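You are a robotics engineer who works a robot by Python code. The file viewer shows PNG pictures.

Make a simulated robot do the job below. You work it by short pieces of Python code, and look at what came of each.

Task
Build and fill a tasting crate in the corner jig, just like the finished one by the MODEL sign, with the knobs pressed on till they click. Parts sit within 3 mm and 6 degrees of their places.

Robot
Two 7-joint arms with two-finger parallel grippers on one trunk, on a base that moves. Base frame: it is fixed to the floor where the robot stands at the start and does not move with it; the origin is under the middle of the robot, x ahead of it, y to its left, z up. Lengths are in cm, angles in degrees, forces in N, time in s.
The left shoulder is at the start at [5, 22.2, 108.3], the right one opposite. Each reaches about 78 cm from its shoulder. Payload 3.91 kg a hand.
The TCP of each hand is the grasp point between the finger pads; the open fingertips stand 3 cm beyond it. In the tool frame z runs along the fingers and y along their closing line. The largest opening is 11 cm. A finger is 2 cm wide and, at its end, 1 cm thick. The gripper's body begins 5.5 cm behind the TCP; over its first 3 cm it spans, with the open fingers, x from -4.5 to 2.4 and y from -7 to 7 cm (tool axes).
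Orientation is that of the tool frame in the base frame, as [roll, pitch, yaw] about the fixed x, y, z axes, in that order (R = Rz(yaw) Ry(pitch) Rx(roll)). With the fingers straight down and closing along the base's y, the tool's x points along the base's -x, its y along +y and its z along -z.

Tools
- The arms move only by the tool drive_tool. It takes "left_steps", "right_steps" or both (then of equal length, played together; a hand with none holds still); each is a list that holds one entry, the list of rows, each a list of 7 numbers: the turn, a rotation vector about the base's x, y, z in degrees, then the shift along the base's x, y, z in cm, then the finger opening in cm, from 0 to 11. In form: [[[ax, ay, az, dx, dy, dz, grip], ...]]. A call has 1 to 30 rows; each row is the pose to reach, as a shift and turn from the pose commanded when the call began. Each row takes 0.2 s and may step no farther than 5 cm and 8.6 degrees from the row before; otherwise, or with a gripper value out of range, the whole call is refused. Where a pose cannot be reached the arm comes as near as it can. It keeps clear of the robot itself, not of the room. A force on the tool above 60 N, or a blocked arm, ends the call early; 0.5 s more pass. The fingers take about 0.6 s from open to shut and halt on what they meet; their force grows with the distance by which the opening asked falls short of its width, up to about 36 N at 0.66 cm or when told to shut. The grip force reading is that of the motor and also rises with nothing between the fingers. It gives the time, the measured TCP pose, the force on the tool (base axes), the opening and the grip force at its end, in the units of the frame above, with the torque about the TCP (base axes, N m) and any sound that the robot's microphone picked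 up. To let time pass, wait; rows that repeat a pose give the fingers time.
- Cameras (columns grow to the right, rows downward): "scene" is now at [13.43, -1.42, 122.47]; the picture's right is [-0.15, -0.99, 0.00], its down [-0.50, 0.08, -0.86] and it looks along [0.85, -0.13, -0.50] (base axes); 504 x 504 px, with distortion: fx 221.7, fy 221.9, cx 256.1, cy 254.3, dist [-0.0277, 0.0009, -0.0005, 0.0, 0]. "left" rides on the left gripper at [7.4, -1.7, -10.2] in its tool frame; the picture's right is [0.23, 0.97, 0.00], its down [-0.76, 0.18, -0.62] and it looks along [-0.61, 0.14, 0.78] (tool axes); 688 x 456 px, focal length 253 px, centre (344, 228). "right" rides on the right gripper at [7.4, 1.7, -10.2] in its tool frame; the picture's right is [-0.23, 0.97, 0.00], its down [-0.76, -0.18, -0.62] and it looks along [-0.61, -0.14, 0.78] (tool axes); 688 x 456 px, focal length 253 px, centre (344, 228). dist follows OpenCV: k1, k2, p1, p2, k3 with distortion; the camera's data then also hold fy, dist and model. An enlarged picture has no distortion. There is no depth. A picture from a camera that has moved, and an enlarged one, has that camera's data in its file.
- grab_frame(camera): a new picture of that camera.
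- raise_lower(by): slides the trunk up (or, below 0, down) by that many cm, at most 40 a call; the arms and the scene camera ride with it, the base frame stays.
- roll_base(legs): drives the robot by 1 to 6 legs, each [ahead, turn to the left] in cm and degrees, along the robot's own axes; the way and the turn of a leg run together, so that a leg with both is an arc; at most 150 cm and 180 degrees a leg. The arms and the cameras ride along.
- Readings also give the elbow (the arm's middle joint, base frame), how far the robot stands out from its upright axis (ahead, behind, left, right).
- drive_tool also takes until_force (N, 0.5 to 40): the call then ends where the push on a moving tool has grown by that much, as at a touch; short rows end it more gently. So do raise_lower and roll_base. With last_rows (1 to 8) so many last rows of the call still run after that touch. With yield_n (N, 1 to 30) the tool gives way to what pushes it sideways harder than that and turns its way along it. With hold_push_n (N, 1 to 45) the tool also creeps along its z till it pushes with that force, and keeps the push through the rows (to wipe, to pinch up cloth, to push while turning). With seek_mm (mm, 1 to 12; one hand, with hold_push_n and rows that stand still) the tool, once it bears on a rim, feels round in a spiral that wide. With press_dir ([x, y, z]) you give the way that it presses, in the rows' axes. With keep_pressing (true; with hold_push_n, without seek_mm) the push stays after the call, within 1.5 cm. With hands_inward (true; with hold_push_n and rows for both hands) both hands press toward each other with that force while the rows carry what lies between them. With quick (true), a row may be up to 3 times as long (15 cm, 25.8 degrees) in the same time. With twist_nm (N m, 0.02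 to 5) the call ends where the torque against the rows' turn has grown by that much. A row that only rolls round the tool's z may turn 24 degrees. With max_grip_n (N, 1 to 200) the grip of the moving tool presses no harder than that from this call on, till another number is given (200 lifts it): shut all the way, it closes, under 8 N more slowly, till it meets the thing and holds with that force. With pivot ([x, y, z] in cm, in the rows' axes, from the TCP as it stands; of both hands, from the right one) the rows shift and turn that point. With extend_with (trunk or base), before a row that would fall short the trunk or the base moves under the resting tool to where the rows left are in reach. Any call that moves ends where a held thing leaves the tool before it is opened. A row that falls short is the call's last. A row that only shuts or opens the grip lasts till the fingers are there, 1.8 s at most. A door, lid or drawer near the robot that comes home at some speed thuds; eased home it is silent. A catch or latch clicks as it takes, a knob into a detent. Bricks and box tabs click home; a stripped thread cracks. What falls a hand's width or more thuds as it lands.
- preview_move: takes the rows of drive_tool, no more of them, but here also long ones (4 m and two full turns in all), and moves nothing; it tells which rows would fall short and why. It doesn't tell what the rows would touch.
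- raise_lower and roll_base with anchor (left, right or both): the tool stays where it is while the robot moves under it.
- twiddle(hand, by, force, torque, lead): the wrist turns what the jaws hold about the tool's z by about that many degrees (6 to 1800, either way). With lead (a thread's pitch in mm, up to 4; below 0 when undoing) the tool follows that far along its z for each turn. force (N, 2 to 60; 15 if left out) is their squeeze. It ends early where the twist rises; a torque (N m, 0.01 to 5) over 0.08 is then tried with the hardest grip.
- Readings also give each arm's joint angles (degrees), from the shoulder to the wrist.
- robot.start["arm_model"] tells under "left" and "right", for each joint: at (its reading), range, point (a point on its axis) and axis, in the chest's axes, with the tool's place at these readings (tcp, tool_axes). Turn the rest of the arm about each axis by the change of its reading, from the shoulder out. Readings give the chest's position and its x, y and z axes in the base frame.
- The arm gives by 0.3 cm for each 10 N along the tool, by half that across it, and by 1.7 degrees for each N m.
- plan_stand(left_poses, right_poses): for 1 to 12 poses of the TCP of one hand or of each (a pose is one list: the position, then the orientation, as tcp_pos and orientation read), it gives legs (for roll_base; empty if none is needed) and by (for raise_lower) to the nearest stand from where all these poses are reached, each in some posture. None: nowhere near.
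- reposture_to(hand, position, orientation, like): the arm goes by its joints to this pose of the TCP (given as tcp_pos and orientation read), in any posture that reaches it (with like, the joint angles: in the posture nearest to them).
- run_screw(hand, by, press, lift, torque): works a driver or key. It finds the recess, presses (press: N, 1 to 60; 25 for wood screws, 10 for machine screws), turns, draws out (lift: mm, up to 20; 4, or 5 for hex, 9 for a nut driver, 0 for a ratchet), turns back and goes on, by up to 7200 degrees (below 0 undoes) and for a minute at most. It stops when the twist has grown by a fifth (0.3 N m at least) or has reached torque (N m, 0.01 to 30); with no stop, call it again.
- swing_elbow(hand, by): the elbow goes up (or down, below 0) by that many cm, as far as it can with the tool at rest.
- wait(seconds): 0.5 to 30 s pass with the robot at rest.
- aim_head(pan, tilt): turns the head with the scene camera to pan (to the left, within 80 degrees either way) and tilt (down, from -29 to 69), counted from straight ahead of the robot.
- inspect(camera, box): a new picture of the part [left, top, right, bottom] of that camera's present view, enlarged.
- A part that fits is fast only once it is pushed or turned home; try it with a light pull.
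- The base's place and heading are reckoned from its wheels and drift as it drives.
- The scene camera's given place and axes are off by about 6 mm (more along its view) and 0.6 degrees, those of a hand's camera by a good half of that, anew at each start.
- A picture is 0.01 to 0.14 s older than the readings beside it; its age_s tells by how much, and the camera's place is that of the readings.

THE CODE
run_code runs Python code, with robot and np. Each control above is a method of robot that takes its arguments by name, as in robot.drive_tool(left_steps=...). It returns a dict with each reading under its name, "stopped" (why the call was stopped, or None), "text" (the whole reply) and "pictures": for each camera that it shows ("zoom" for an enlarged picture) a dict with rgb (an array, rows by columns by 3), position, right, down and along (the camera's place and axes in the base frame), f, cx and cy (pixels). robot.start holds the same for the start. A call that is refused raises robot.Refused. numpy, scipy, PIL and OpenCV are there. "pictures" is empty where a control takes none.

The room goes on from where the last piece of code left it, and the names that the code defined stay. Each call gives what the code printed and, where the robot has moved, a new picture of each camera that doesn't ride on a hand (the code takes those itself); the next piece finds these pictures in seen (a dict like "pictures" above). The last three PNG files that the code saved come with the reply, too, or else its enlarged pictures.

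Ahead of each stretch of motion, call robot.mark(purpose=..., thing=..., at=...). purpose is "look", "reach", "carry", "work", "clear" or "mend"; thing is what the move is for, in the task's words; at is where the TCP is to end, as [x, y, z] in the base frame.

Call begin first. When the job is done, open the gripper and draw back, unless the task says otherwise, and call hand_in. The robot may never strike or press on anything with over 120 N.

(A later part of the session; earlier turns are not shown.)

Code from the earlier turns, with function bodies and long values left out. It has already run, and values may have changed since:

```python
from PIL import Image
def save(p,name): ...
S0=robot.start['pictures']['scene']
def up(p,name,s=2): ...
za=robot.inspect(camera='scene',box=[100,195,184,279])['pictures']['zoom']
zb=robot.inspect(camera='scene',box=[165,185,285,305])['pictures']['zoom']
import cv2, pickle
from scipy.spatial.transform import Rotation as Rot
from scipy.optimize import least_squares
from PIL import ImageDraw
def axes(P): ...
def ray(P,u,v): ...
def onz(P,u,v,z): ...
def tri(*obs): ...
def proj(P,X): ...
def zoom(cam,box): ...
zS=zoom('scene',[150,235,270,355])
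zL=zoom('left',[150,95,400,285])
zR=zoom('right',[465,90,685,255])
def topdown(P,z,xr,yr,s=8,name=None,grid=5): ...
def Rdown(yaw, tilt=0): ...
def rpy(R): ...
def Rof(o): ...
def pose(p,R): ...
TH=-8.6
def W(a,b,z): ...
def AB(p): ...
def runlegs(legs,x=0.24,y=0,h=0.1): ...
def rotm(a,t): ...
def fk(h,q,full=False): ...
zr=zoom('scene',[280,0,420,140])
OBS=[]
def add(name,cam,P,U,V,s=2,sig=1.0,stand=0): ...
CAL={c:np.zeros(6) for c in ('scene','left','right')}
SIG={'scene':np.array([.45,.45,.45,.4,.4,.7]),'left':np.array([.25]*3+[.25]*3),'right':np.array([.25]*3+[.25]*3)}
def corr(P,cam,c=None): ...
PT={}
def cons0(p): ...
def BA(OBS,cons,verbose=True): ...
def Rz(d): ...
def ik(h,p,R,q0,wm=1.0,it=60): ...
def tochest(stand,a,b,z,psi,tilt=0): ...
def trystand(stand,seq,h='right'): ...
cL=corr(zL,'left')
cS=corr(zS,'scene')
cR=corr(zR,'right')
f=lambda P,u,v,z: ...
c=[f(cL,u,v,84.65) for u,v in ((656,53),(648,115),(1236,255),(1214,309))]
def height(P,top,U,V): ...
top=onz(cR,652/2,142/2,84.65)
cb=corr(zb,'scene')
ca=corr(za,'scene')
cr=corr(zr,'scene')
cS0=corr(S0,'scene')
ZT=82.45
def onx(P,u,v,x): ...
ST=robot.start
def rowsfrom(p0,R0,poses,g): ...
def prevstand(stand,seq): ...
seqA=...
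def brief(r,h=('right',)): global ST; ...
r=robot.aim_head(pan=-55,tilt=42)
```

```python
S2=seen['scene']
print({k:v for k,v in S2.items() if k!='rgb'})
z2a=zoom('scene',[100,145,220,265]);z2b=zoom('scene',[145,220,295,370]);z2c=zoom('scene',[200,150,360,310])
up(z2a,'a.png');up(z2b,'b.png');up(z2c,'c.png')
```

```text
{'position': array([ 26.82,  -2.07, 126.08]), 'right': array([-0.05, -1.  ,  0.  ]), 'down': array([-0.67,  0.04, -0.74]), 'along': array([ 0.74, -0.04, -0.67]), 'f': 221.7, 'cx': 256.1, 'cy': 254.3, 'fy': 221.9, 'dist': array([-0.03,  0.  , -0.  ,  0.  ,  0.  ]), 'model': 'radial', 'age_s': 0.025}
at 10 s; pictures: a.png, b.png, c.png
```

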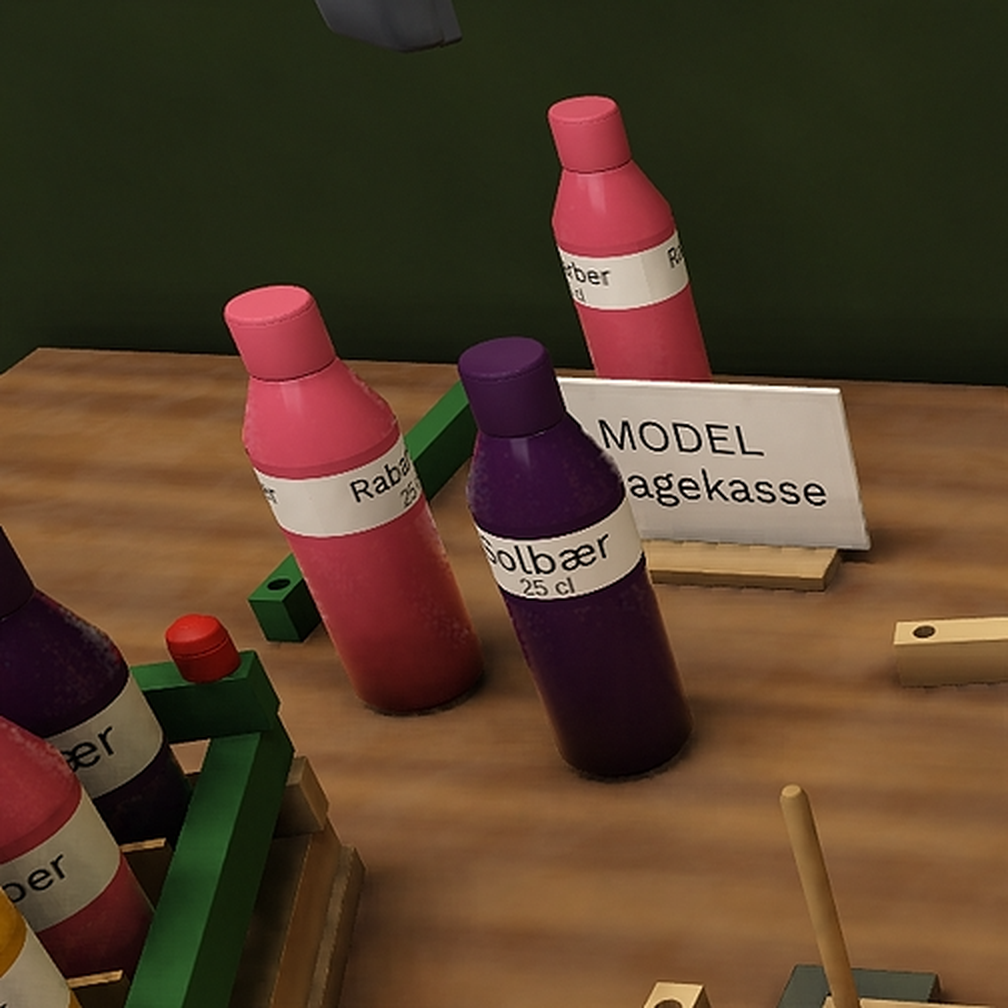

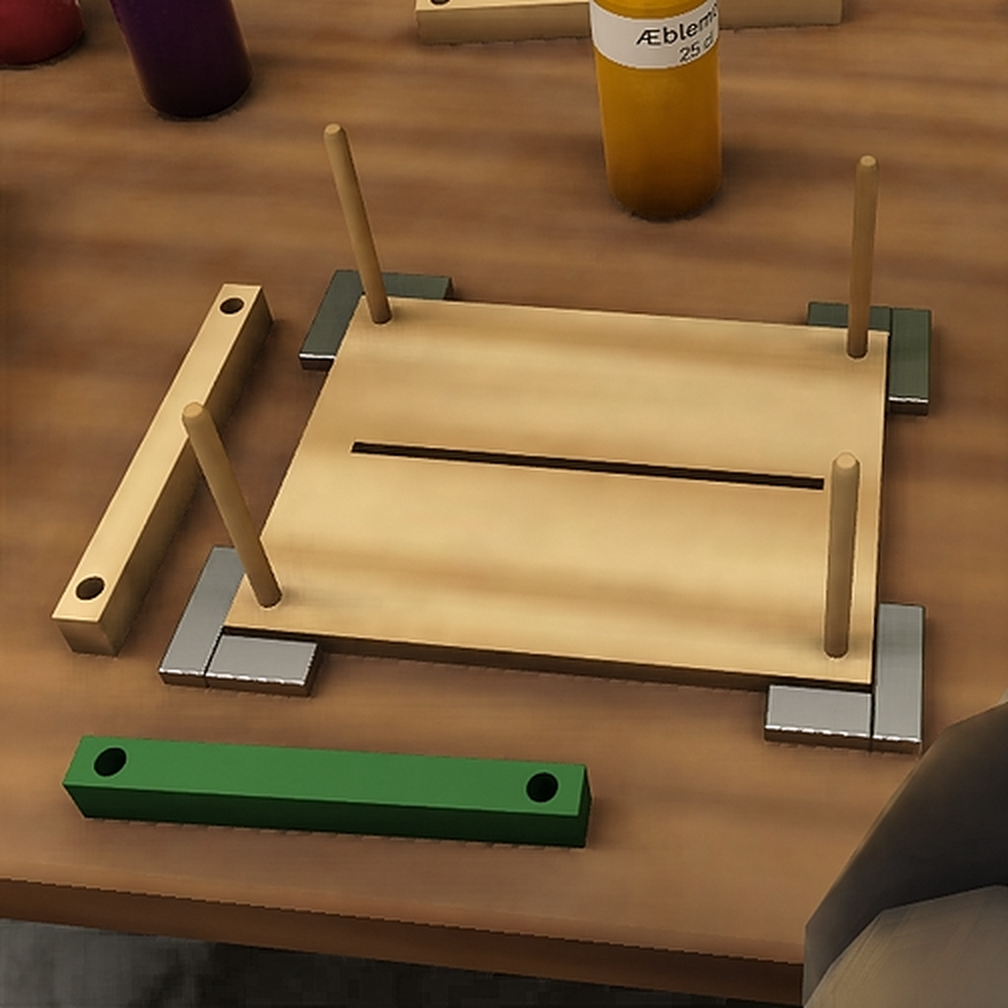

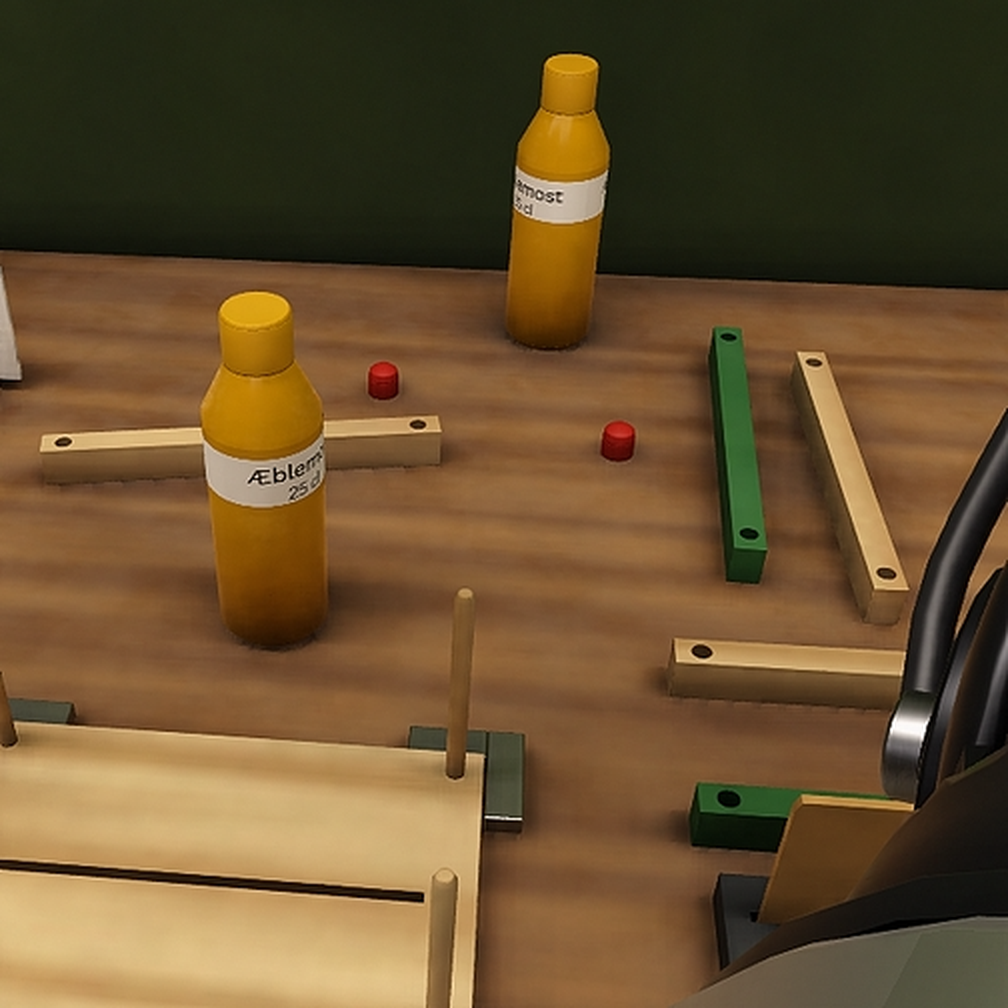

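```python
L1=robot.grab_frame(camera='left')['pictures']['left']
R1=robot.grab_frame(camera='right')['pictures']['right']
up(L1,'a.png');up(R1,'b.png')
```

```text
at 10 s; pictures: a.png, b.png
```

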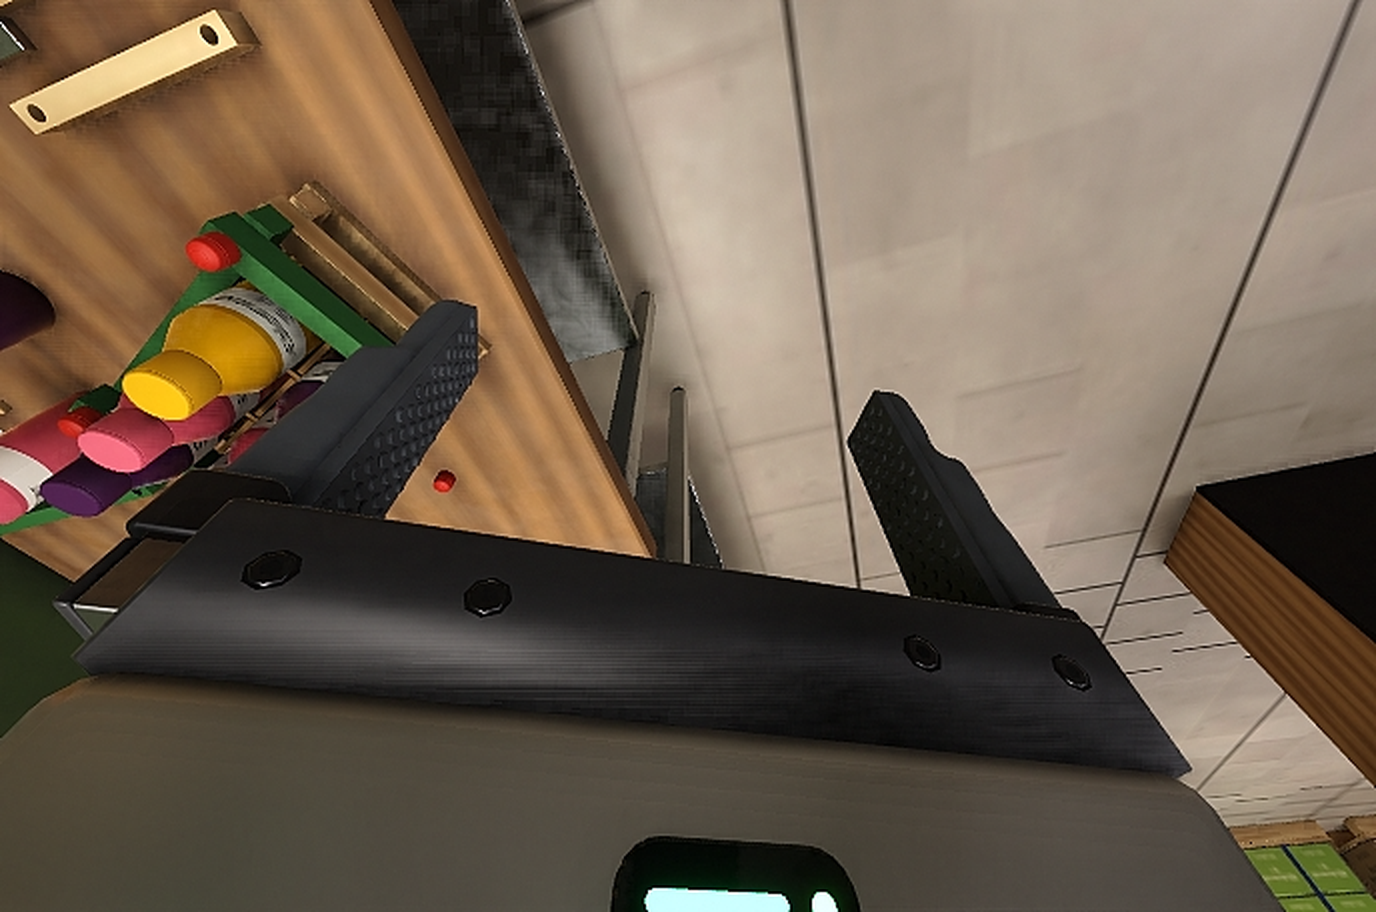

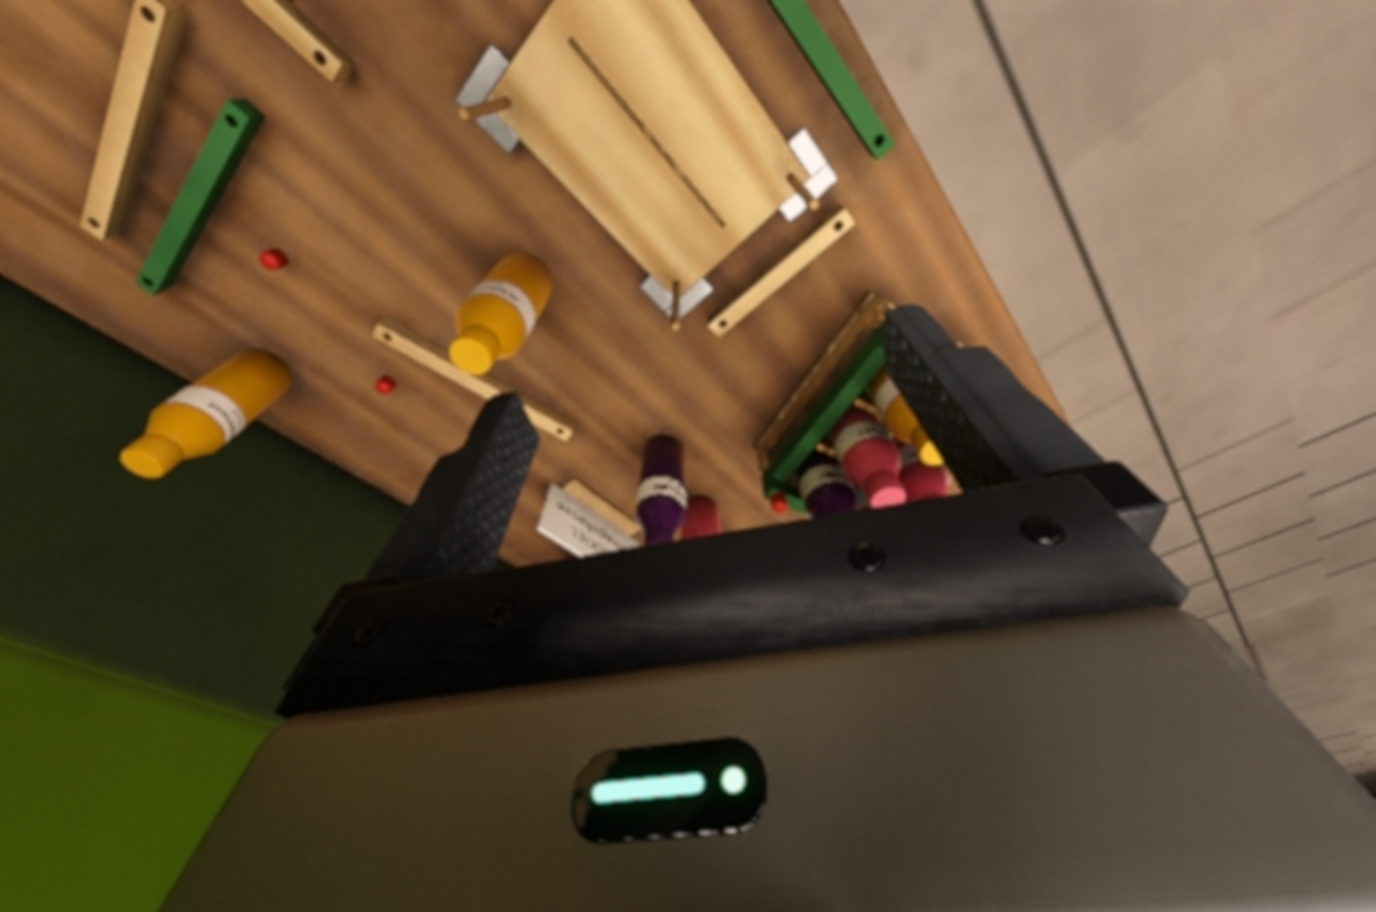

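```python
from scipy.ndimage import map_coordinates, gaussian_filter
from scipy.optimize import minimize
def zoomat(cam,X,full=None,mag=6):
    full=full or robot.grab_frame(camera=cam)['pictures'][cam]
    u,v=proj(corr(full,cam),X);H,Wd=full['rgb'].shape[:2]
    w,h=Wd/mag,H/mag
    if not(0<u<Wd and 0<v<H): return None
    l=np.clip(u-w/2,0,Wd-w);t=np.clip(v-h/2,0,H-h)
    return zoom(cam,[l,t,l+w,t+h])
def fitcircle(P,cam,X,r,sign,search=0.8):
    Q=corr(P,cam);g=gaussian_filter(P['rgb'].astype(float).mean(2),0.7)
    th=np.linspace(0,2*np.pi,48,endpoint=False);c=np.c_[np.cos(th),np.sin(th),0*th]
    def score(C,rr=r,dr=0.05):
        C=np.atleast_2d(C)
        o=[]
        for k in (rr-dr,rr+dr):
            uv=proj(Q,(C[:,None,:]+k*c[None]).reshape(-1,3));o.append(np.log(8+map_coordinates(g,[uv[:,1]-.5,uv[:,0]-.5],order=1,mode='nearest')).reshape(len(C),-1))
        d=sign*(o[0]-o[1]);return (np.sign(d)*np.sqrt(np.abs(d))).mean(1)
    s=np.arange(-search,search+.01,.04);G=np.array([[X[0]+i,X[1]+j,X[2]] for i in s for j in s])
    b=G[np.argmax(score(G))]
    m=minimize(lambda x:-score(np.array([x[0],x[1],X[2]]),r+np.clip(x[2],-.06,.06),0.035)[0],[b[0],b[1],0],method='Nelder-Mead',options=dict(initial_simplex=np.array([b[0],b[1],0])+np.vstack([np.zeros(3),.03*np.eye(3)]),xatol=1e-3,fatol=1e-5))
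    C=np.array([m.x[0],m.x[1],X[2]]);rr=r+np.clip(m.x[2],-.06,.06)
    return C,proj(Q,C),-m.fun,rr,proj(Q,C+rr*c)
def patch(P,uv,ring,label,S=200):
    R_=max(20,2.2*np.abs(ring-uv).max());k=S/(2*R_)
    M=np.array([[k,0,S/2-k*uv[0]+(k-1)/2],[0,k,S/2-k*uv[1]+(k-1)/2]])
    I=Image.fromarray(cv2.warpAffine(P['rgb'],M,(S,S),flags=cv2.INTER_CUBIC));d=ImageDraw.Draw(I)
    for p in ring[::3]:
        x,y=(p-uv)*k+S/2;d.ellipse([x-1,y-1,x+1,y+1],fill='cyan')
    d.text((3,3),label,fill='white');return I
def sheet(ims,name,n=6):
    if not ims: return
    S=ims[0].width;I=Image.new('RGB',(S*min(n,len(ims)),ims[0].height*((len(ims)+n-1)//n)))
    for i,m in enumerate(ims): I.paste(m,(S*(i%n),m.height*(i//n)))
    I.save(name)
def survey(items,search=0.8,name='a.png',mag=6):
    # items: (cam,name,X)
    out={};ims=[];fulls={}
    for cam,n,X in items:
        if cam not in fulls: fulls[cam]=robot.grab_frame(camera=cam)['pictures'][cam]
        P=zoomat(cam,X,fulls[cam],mag)
        if P is None: print(cam,n,'out of view');continue
        r,sg=(0.25,1) if 'top' in n else (0.475,-1)
        C,uv,sc,rr,ring=fitcircle(P,cam,np.array(X,float),r,sg,search)
        out[(cam,n)]=(P,uv,C,sc);ims.append(patch(P,uv,ring,'%s %s %.2f'%(cam,n,sc)))
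        print(cam,n,'at',C,'d',(C-X)[:2],'r %.2f sc %.2f'%(rr,sc))
    sheet(ims,name);return out
print('knob4',AB(onz(corr(L1,'left'),222,240.5,83.3)))
items=[('scene',n,PT[n]) for n in ['NRtop','NLtop','FLtop','FRtop','g1hR','g1hL','w1hF','w1hN','wLAl','wLAr','gLAf','gLAn','wLBf','wLBn','wSBl','gSBl','gLBn']]
items+=[('right',n,PT[n]) for n in ['NLtop','FLtop','FRtop','g1hL','w1hF','w1hN','wLAl','wLAr','gLAf','gLAn','wLBf','wLBn','wSBl']]+[('left',n,PT[n]) for n in ['w1hF','w1hN']]
sv1=survey(items,1.2)
```

```text
knob4 [60.13 60.94 83.3 ]
scene NRtop at [52.58 -5.81 93.38] d [-0.   -0.33] r 0.25 sc 0.36
scene NLtop at [56.05 12.88 93.38] d [ 0.72 -0.49] r 0.22 sc 0.32
scene FLtop at [68.55 11.01 93.38] d [ 0.24 -0.48] r 0.27 sc 0.47
scene FRtop at [65.6  -7.86 93.38] d [ 0.03 -0.48] r 0.27 sc 0.46
scene g1hR at [47.9   3.36 84.66] d [ 0.14 -0.27] r 0.45 sc 1.17
scene g1hL at [49.42 16.38 84.65] d [ 0.26 -0.29] r 0.44 sc 1.15
scene w1hF at [68.6  16.72 84.66] d [ 0.28 -0.47] r 0.43 sc 0.90
scene w1hN at [55.62 18.69 84.66] d [ 0.28 -0.34] r 0.44 sc 0.98
scene wLAl at [89.76 10.7  84.66] d [ 0.03 -0.7 ] r 0.41 sc 0.69
scene wLAr at [90.25 -8.37 84.66] d [-0.03 -0.72] r 0.42 sc 0.70
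scene gLAf at [ 98.31 -27.41  84.66] d [-0.12 -0.88] r 0.41 sc 0.66
scene gLAn at [ 79.57 -23.69  84.65] d [-0.12 -0.65] r 0.43 sc 0.84
scene wLBf at [ 95.14 -31.55  84.66] d [-0.21 -0.81] r 0.42 sc 0.62
scene wLBn at [ 76.16 -29.33  84.65] d [-0.24 -0.61] r 0.43 sc 0.77
scene wSBl at [ 71.29 -19.4   84.66] d [-0.11 -0.58] r 0.43 sc 0.88
scene gSBl at [ 62.66 -18.43  84.65] d [-0.11 -0.47] r 0.44 sc 0.98
scene gLBn at [95.2  38.57 84.66] d [ 0.52 -0.67] r 0.41 sc 0.74
right NLtop at [55.57 13.12 93.38] d [ 0.23 -0.26] r 0.29 sc 0.58
right FLtop at [68.46 11.08 93.38] d [ 0.15 -0.4 ] r 0.28 sc 0.53
right FRtop at [65.52 -7.7  93.38] d [-0.04 -0.32] r 0.27 sc 0.51
right g1hL at [49.39 16.47 84.65] d [ 0.24 -0.21] r 0.43 sc 1.11
right w1hF at [68.51 16.81 84.66] d [ 0.19 -0.38] r 0.41 sc 0.92
right w1hN at [55.59 18.79 84.66] d [ 0.25 -0.25] r 0.41 sc 0.97
right wLAl at [89.59 10.81 84.66] d [-0.13 -0.59] r 0.41 sc 0.78
right wLAr at [90.02 -8.2  84.66] d [-0.25 -0.54] r 0.42 sc 0.79
right gLAf at [ 98.03 -27.11  84.66] d [-0.4  -0.58] r 0.43 sc 0.86
right gLAn at [ 79.42 -23.44  84.65] d [-0.27 -0.4 ] r 0.43 sc 0.99
right wLBf at [ 94.88 -31.22  84.66] d [-0.47 -0.49] r 0.43 sc 0.79
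right wLBn at [ 76.03 -29.05  84.65] d [-0.37 -0.33] r 0.44 sc 0.90
right wSBl at [ 71.19 -19.18  84.66] d [-0.21 -0.36] r 0.44 sc 0.97
left w1hF at [68.99 16.75 84.66] d [ 0.67 -0.44] r 0.45 sc 0.99
left w1hN at [55.94 18.77 84.66] d [ 0.6  -0.27] r 0.46 sc 1.03
at 10 s; pictures: a.png
```

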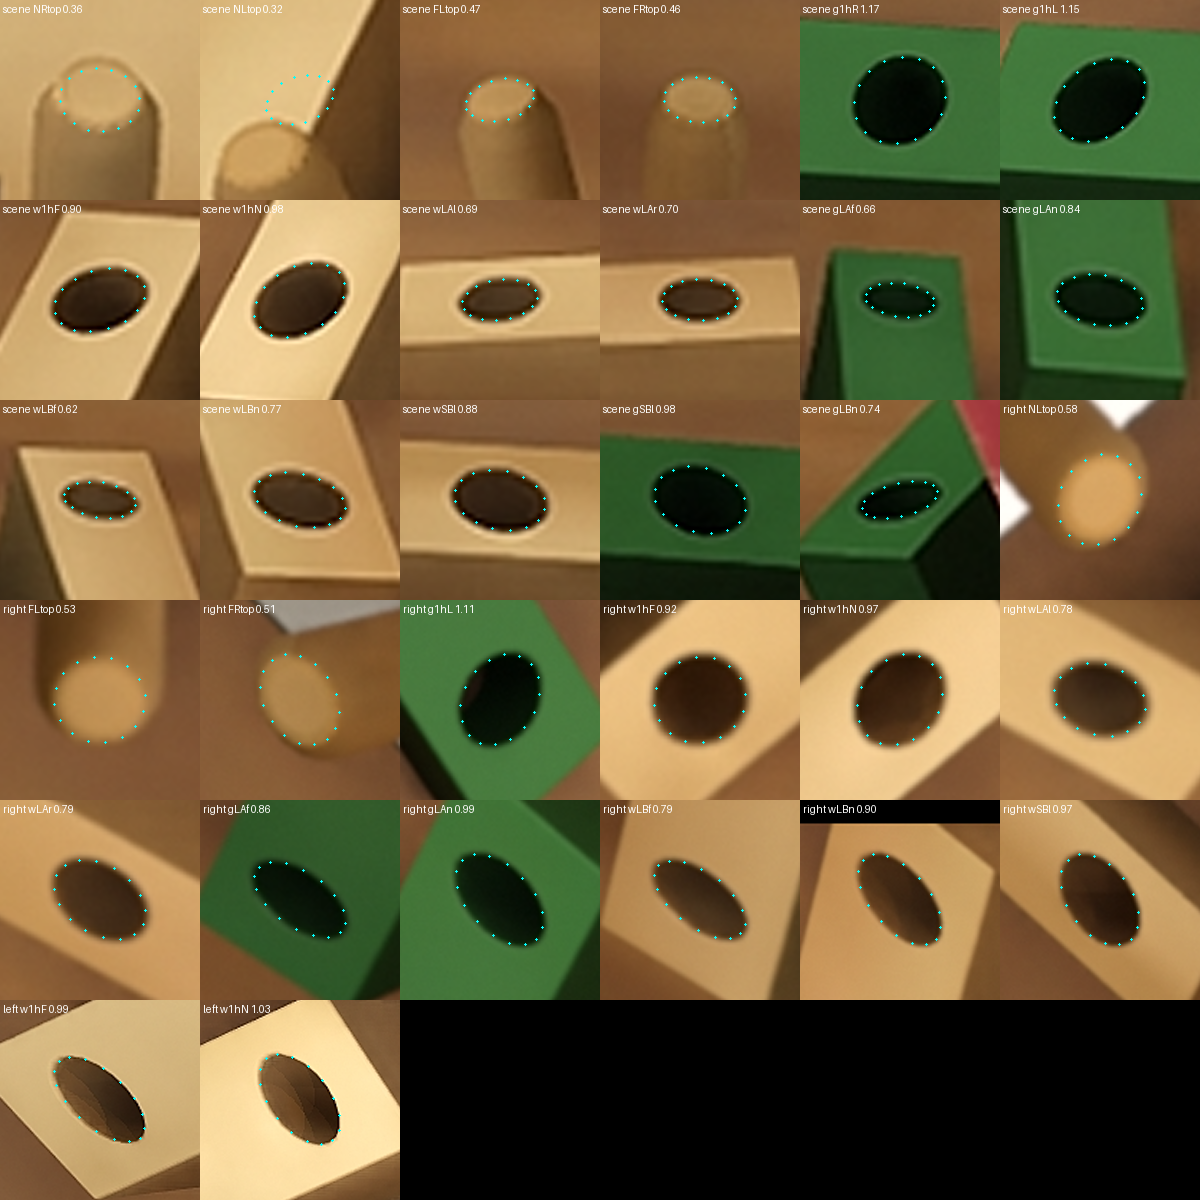

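```python
STAND=1; DR={0:np.zeros(3)}
def addsv(sv,skip=(),sig=2.0):
    for (cam,n),(P,uv,C,sc) in sv.items():
        if (cam,n) not in skip: add(n,cam,P,uv[0],uv[1],1,sig,STAND)
addsv(sv1,skip=[('scene','NLtop'),('scene','NRtop')])
add('NLtop','scene',z2b,194,410,stand=1);add('NRtop','scene',z2b,846,461,stand=1)
for k,u,v in [('baseNR',871,684),('baseNL',223,626),('groL',354,447)]: add(k,'scene',z2b,u,v,stand=1)
def drifted(P,d):
    Q=dict(P);R=Rz(d[0])
    Q['position']=R@np.array(P['position'])+[d[1],d[2],0]
    for k in('right','down','along'):Q[k]=R@np.array(P[k])
    return Q
def BA(OBS,cons,verbose=True,show=None):
    names=sorted({o[0] for o in OBS});cams=['scene','left','right'];sts=sorted({o[6] for o in OBS}-{STAND})
    for n in names:
        if n not in PT:
            oo=[(corr(o[2],o[1]),o[3],o[4]) for o in OBS if o[0]==n];PT[n]=tri(*oo)[0]
    n0=18+3*len(sts)
    x0=np.r_[np.concatenate([CAL[c] for c in cams]),np.concatenate([DR.setdefault(s,np.zeros(3)) for s in sts]),np.concatenate([PT[n] for n in names])]
    ci=np.array([cams.index(o[1]) for o in OBS]);si=np.array([sts.index(o[6]) if o[6]!=STAND else len(sts) for o in OBS]);pi=np.array([names.index(o[0]) for o in OBS])
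    M=np.array([axes(o[2]) for o in OBS]);Pp=np.array([o[2]['position'] for o in OBS],float)
    xy=[]
    for o,m in zip(OBS,M):
        d=m.T@ray(o[2],o[3],o[4])[1];xy.append(d[:2]/d[2])
    xy=np.array(xy);w=np.array([o[2]['f']/o[5] for o in OBS])
    def res(x):
        cal=x[:18].reshape(3,6);dr=np.vstack([x[18:n0].reshape(-1,3),np.zeros(3)]);X=x[n0:].reshape(-1,3)
        Rd=Rot.from_euler('z',dr[:,:1],degrees=True).as_matrix()[si];Xs=np.einsum('nji,nj->ni',Rd,X[pi]-np.c_[dr[si,1:],np.zeros(len(si))])
        c=np.einsum('nji,nj->ni',M,Xs-Pp)-cal[ci,3:];c=np.einsum('nji,nj->ni',Rot.from_rotvec(np.radians(cal[:,:3])).as_matrix()[ci],c)
        r=(c[:,:2]/c[:,2:]-xy)*w[:,None]
        return np.r_[r.ravel(),(cal/np.array([SIG[c] for c in cams])).ravel(),dr.ravel()/3,cons(dict(zip(names,X)))]
    s=least_squares(res,x0,loss='soft_l1',f_scale=2)
    for i,c in enumerate(cams): CAL[c]=s.x[6*i:6*i+6]
    for i,k in enumerate(sts): DR[k]=s.x[18+3*i:21+3*i]
    cov=np.linalg.inv(s.jac.T@s.jac);sd=np.sqrt(np.diag(cov))
    for i,n in enumerate(names): PT[n]=s.x[n0+3*i:n0+3+3*i]
    for i,c in enumerate(cams): print(c,CAL[c],sd[6*i:6*i+6])
    print('drift',DR)
    for i,n in enumerate(names):
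        if show is None or n in show: print(n,PT[n],'AB',AB(PT[n])[:2],sd[n0+3*i:n0+3+3*i])
    rr=s.fun[:2*len(OBS)].reshape(-1,2);print('rms %.2f'%np.sqrt((rr**2).mean()),[(OBS[i][0],OBS[i][1],OBS[i][6],rr[i].round(1)) for i in range(len(OBS)) if np.abs(rr[i]).max()>2])
BA(OBS,cons0)
print(np.linalg.norm(PT['NRtop']-PT['NLtop']),np.linalg.norm(PT['FLtop']-PT['NLtop']))
```

```text
scene [-0.7  -0.56  0.28 -0.04 -0.02 -0.  ] [0.06 0.07 0.05 0.09 0.09 0.08]
left [ 0.08  0.39  0.48  0.07 -0.02  0.24] [0.15 0.13 0.1  0.1  0.15 0.18]
right [ 0.07  0.08  0.25 -0.16  0.15 -0.66] [0.1  0.07 0.07 0.1  0.15 0.14]
drift {0: array([-0.59,  0.03,  0.21])}
FLtop [68.6  11.07 93.2 ] AB [66.18 21.21] [0.23 0.12 0.2 ]
FRtop [65.63 -7.82 93.19] AB [66.06  2.08] [0.22 0.09 0.2 ]
NLtop [55.61 13.12 93.19] AB [53.03 21.28] [0.17 0.12 0.2 ]
NRtop [52.64 -5.77 93.19] AB [52.91  2.17] [0.16 0.08 0.2 ]
baseNL [54.69 14.49 83.33] AB [51.91 22.51] [0.17 0.13 0.25]
baseNR [51.33 -6.79 83.34] AB [51.77  0.96] [0.16 0.08 0.25]
dFl [ 47.46 -17.24  89.82] AB [49.5  -9.95] [0.15 0.1  0.22]
dFr [ 45.69 -28.49  89.83] AB [ 49.44 -21.33] [0.15 0.14 0.22]
dLl [ 57.35 -18.5   90.57] AB [59.47 -9.71] [0.21 0.11 0.22]
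dLr [ 54.66 -35.22  90.56] AB [ 59.31 -26.65] [0.21 0.17 0.22]
dMl [ 51.61 -22.95  89.82] AB [ 54.46 -14.98] [0.18 0.12 0.22]
dMr [ 49.83 -34.17  89.82] AB [ 54.38 -26.34] [0.18 0.16 0.22]
g1cNR [46.99  2.32 84.43] AB [46.12  9.32] [0.13 0.09 0.24]
g1hL [49.43 16.5  84.43] AB [46.41 23.71] [0.14 0.13 0.25]
g1hR [47.89  3.44 84.44] AB [46.84 10.57] [0.14 0.09 0.25]
gLAf [ 98.39 -27.41  84.44] AB [101.38 -12.39] [0.38 0.17 0.25]
gLAn [ 79.63 -23.7   84.44] AB [ 82.28 -11.53] [0.29 0.14 0.25]
gLBf [114.18  35.74  84.43] AB [107.55  52.41] [0.45 0.27 0.25]
gLBn [95.29 38.64 84.44] AB [88.43 52.46] [0.37 0.26 0.25]
gSBl [ 62.74 -18.44  84.43] AB [64.79 -8.85] [0.22 0.11 0.25]
gSBr [ 60.73 -31.43  84.44] AB [ 64.74 -22.  ] [0.23 0.16 0.25]
groL [62.06 11.28 83.34] AB [59.68 20.44] [0.21 0.12 0.25]
rackl [ 45.8  -15.24  83.85] AB [47.56 -8.22] [0.15 0.1  0.25]
rackr [ 42.67 -34.81  83.85] AB [ 47.4  -28.03] [0.15 0.17 0.25]
w1hF [68.69 16.81 84.44] AB [65.4  26.89] [0.23 0.14 0.25]
w1hN [55.7  18.83 84.44] AB [52.26 26.95] [0.17 0.14 0.25]
wLAl [89.86 10.77 84.44] AB [87.24 24.08] [0.34 0.14 0.25]
wLAr [90.31 -8.35 84.44] AB [90.54  5.25] [0.34 0.12 0.25]
wLBf [ 95.22 -31.56  84.44] AB [ 98.87 -16.97] [0.37 0.18 0.25]
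wLBn [ 76.23 -29.36  84.44] AB [ 79.76 -17.63] [0.28 0.16 0.25]
wSBl [ 71.35 -19.4   84.44] AB [73.45 -8.51] [0.25 0.12 0.25]
wSBr [ 69.47 -32.41  84.43] AB [ 73.53 -21.66] [0.27 0.17 0.25]
rms 0.43 [('g1cNR', 'scene', 0, array([-3.1, -0.6]))]
19.119568028685034 13.149918733596497
at 10 s; pictures: none, as the robot has not moved
```

```python
def chestT(r=None):
    r=r or ST;return np.array(r['chest position'],float),Rz(r['robot x, y, heading'][2])
def ikw(h,p,R,q0,**k):
    c,Rc=chestT();q,e,pts=ik(h,Rc.T@(np.array(p)-c),Rc.T@R,q0,**k);return q,e,pts@Rc.T+c
def fkw(h,q):
    c,Rc=chestT();T,RT,pts,_=fk(h,q,True);return Rc@T+c,Rc@RT,pts@Rc.T+c
def RT(psi,tilt=0): return Rdown(psi+TH,tilt)
print(ST['chest axes'],ST['chest position'],fkw('right',ST['right_joint angles'])[0],ST['right_tcp_pos'])
for a,b,z in ((87,16.5,104),(88.9,14.7,86)):
  for q0 in ([90,55,-80,35,-90,80,0],[60,55,-50,35,-90,80,0]):
    q,e,pts=ikw('right',W(a,b,z),RT(-80),q0);print(q.round(0),round(e,2),AB(pts[3]),np.linalg.norm(pts[5]-pts[1]))
qt,e,pts=ikw('right',W(86.5,16.5,105),RT(-80),[90,55,-80,35,-90,80,0])
q0=np.array(ST['right_joint angles'])
for t in np.linspace(0,1,11):
    T,R,pts=fkw('right',q0+(qt-q0)*t);print(round(t,1),AB(T),R[:,2].round(2),'elbow',AB(pts[3]),'wrist',AB(pts[5]))
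```

```text
[[0.6183, 0.786, 0.0], [-0.786, 0.6183, 0.0], [0.0, 0.0, 1.0]] [15.54, -4.67, 113.82] [ 60.83   6.3  120.43] [60.83, 6.37, 120.35]
[104.  53. -98.  42. -87.  99. -51.] 0.0 [ 66.85  -3.66 118.43] 56.092023086940074
[103.  53. -95.  42. -89. 100. -51.] 0.0 [ 66.88  -3.63 118.14] 56.09202335271288
[ 78.  53. -86.  36. -89.  80. -57.] 0.0 [ 66.87  -3.33 109.79] 56.93778234463162
[ 76.  53. -81.  36. -93.  82. -57.] 0.0 [ 66.81  -3.38 109.28] 56.937781981659725
0.0 [ 59.2   15.32 120.43] [-0.  0. -1.] elbow [ 59.73 -12.98 133.68] wrist [ 59.22  15.31 139.43]
0.1 [ 66.87  10.8  121.72] [ 0.01  0.13 -0.99] elbow [ 60.14 -18.19 131.34] wrist [ 67.08   8.28 140.55]
0.2 [ 73.17   5.77 120.49] [ 0.    0.25 -0.97] elbow [ 60.73 -22.03 127.76] wrist [ 73.87   1.14 138.91]
0.3 [ 77.89   1.8  116.88] [-0.03  0.34 -0.94] elbow [ 61.6  -24.15 123.5 ] wrist [ 79.44  -4.44 134.76]
0.4 [ 81.03  -0.01 111.76] [-0.09  0.4  -0.91] elbow [ 62.76 -24.42 119.2 ] wrist [ 83.77  -7.27 129.11]
0.5 [ 82.78   0.64 106.36] [-0.15  0.43 -0.89] elbow [ 64.13 -22.94 115.51] wrist [ 86.85  -6.93 123.31]
0.6 [ 83.51   3.32 101.85] [-0.22  0.41 -0.89] elbow [ 65.53 -19.99 112.97] wrist [ 88.73  -3.78 118.68]
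0.7 [83.72  7.12 99.04] [-0.25  0.35 -0.9 ] elbow [ 66.75 -16.07 111.99] wrist [ 89.47   1.25 116.17]
0.8 [84.01 11.07 98.42] [-0.24  0.25 -0.94] elbow [ 67.53 -11.72 112.73] wrist [ 89.23   7.   116.22]
0.9 [ 84.89  14.39 100.3 ] [-0.16  0.13 -0.98] elbow [ 67.62  -7.52 115.13] wrist [ 88.2   12.37 118.9 ]
1.0 [ 86.5  16.5 105. ] [ 0.  0. -1.] elbow [ 66.82  -4.   118.93] wrist [ 86.5  16.5 124. ]
at 10 s; pictures: none, as the robot has not moved
```

```python
p1=W(84,17,111.5)
qt,e,pts=ikw('right',p1,RT(-80),[100,53,-90,42,-90,100,-50]);print(qt.round(0),e)
print([AB(fkw('right',q0+(qt-q0)*t)[0]).round(0) for t in np.linspace(0,1,8)])
robot.mark(purpose='reach',thing='long wooden slat',at=[float(x) for x in W(88.9,14.7,85.6)])
r=robot.reposture_to(hand='right',position=[float(x) for x in p1],orientation=[float(x) for x in rpy(RT(-80))],like=[float(x) for x in qt]);brief(r)
def cur(h): return np.array(ST[h+'_tcp_pos'],float),Rof(ST[h+'_orientation'])
def preview(h,poses,g=4):
    p0,R0=cur(h);r=robot.preview_move(**{h+'_steps':[rowsfrom(p0,R0,poses,g)]});print(r['text'])
preview('right',[(W(a,b,z),RT(psi,t)) for n,a,b,z,psi,t in [('',88.4,17.5,98,-80,0),('wLA',88.9,14.7,85.7,-80,0),('up',88,15,104,-80,0)]+seqA[3:]])
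R2=robot.grab_frame(camera='right')['pictures']['right'];up(R2,'a.png')
```

```text
[ 116.   52. -104.   46.  -83.  106.  -46.] 3.9407958681223474e-14
[array([ 59.,  15., 120.]), array([ 70.,   8., 122.]), array([ 77.,   2., 118.]), array([ 80.,   0., 111.]), array([ 82.,   4., 104.]), array([ 82.,   9., 102.]), array([ 82.,  15., 104.]), array([ 84.,  17., 111.])]
t 14.7 stopped=None base=[15.26, -4.77, 51.8] chestz=114.0
 right pos [85.66, 4.18, 111.44] ori [179.9, 0.1, 91.2] F [0.8, -0.1, -0.7] T [-0.02, -0.01, 0.01] w 11.01 gf 0.1 q [114.5, 51.9, -100.1, 46.3, -85.7, 107.1, -45.9] elbow [64.99, -13.87, 121.91]
every row is in reach
at 15 s; pictures: scene, a.png
```

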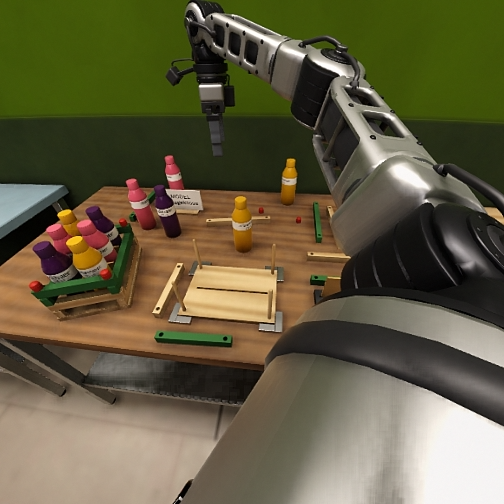

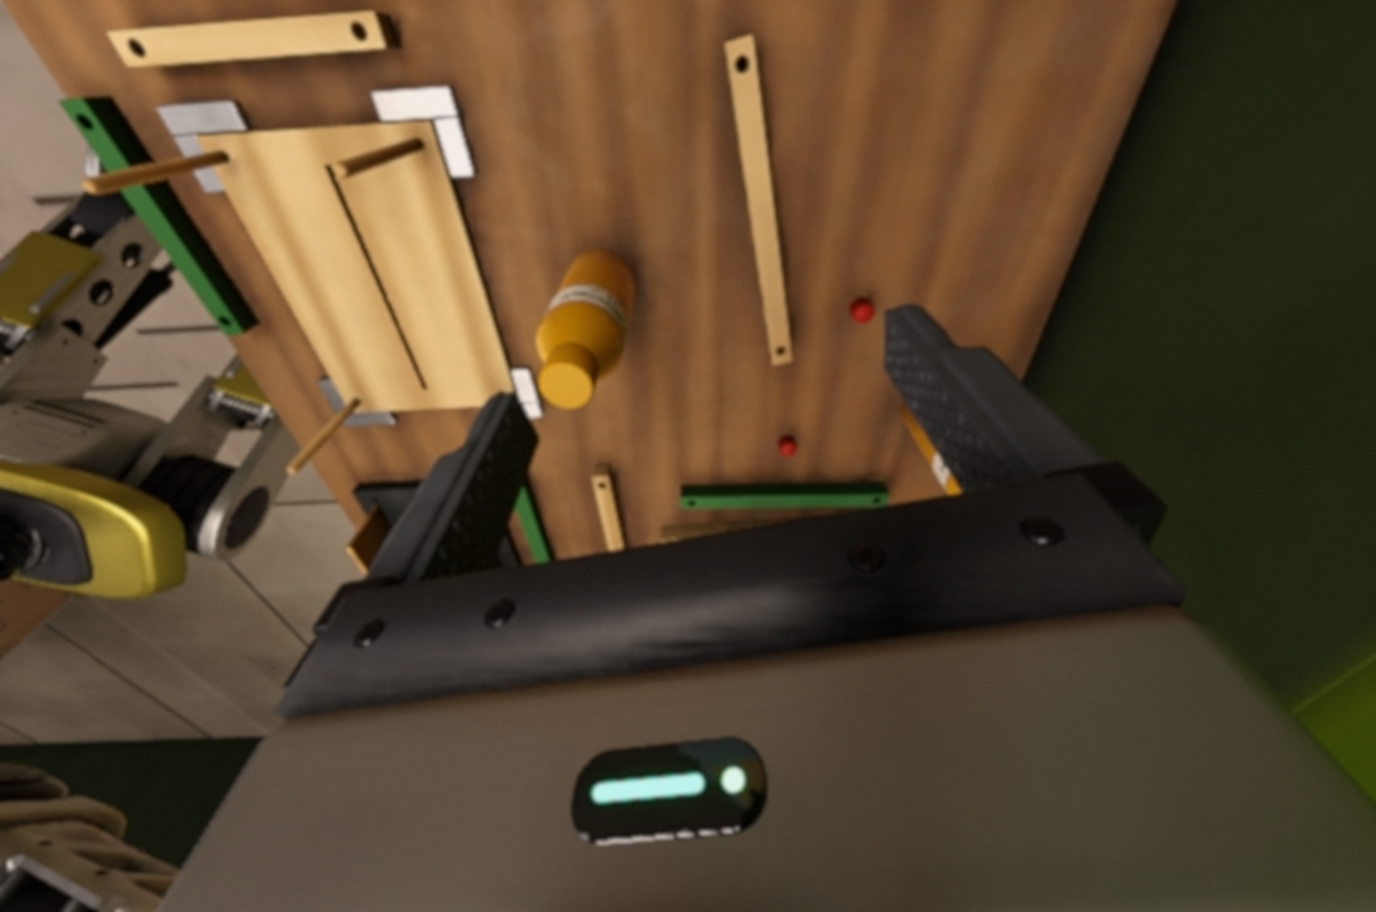

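```python
items=[('right',n,PT[n]) for n in ['NLtop','FLtop','NRtop','g1hL','g1hR','w1hF','w1hN','wLAl','wLAr','gLAf','gLAn','wSBl']]
sv2=survey(items,0.6)
zf1=zoom('right',[215,175,330,251]);zf2=zoom('right',[400,130,515,206]);STf=ST
def toolpt(h,x,r=None):
    r=r or ST;return np.array(r[h+'_tcp_pos'])+Rof(r[h+'_orientation'])@np.array(x,float)
def overlay(P,cam,pts,name,s=2,lines=()):
    I=Image.fromarray(P['rgb']);I=I.resize((I.width*s,I.height*s),Image.LANCZOS);d=ImageDraw.Draw(I);Q=corr(P,cam)
    for X in pts:
        u,v=proj(Q,X)*s;d.line([(u-5,v),(u+5,v)],fill='cyan');d.line([(u,v-5),(u,v+5)],fill='cyan')
    for L in lines:
        d.line([tuple(p) for p in proj(Q,L)*s],fill='cyan')
    if name: I.save(name)
    return I
fp=[toolpt('right',[x,y,3]) for x in(-1,1) for y in(-6.5,-5.5,5.5,6.5)]
overlay(zf1,'right',fp,'b.png');overlay(zf2,'right',fp,'c.png')
```

```text
right NLtop at [56.09 12.93 93.19] d [ 0.48 -0.18] r 0.29 sc 0.55
right FLtop at [68.99 10.96 93.2 ] d [ 0.39 -0.12] r 0.26 sc 0.46
right NRtop at [53.12 -5.93 93.19] d [ 0.48 -0.16] r 0.29 sc 0.49
right g1hL at [49.86 16.31 84.43] d [ 0.42 -0.2 ] r 0.43 sc 1.17
right g1hR at [48.34  3.24 84.44] d [ 0.44 -0.2 ] r 0.43 sc 1.04
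right w1hF at [69.1  16.66 84.44] d [ 0.41 -0.15] r 0.44 sc 1.09
right w1hN at [56.1  18.64 84.44] d [ 0.4  -0.19] r 0.44 sc 1.02
right wLAl at [90.3  10.66 84.44] d [ 0.45 -0.11] r 0.43 sc 1.22
right wLAr at [90.77 -8.44 84.44] d [ 0.46 -0.1 ] r 0.43 sc 0.88
right gLAf at [ 98.88 -27.5   84.44] d [ 0.49 -0.09] r 0.41 sc 0.85
right gLAn at [ 80.12 -23.84  84.44] d [ 0.49 -0.13] r 0.41 sc 0.92
right wSBl at [ 71.83 -19.54  84.44] d [ 0.47 -0.14] r 0.41 sc 0.88
at 15 s; pictures: a.png, b.png, c.png
```

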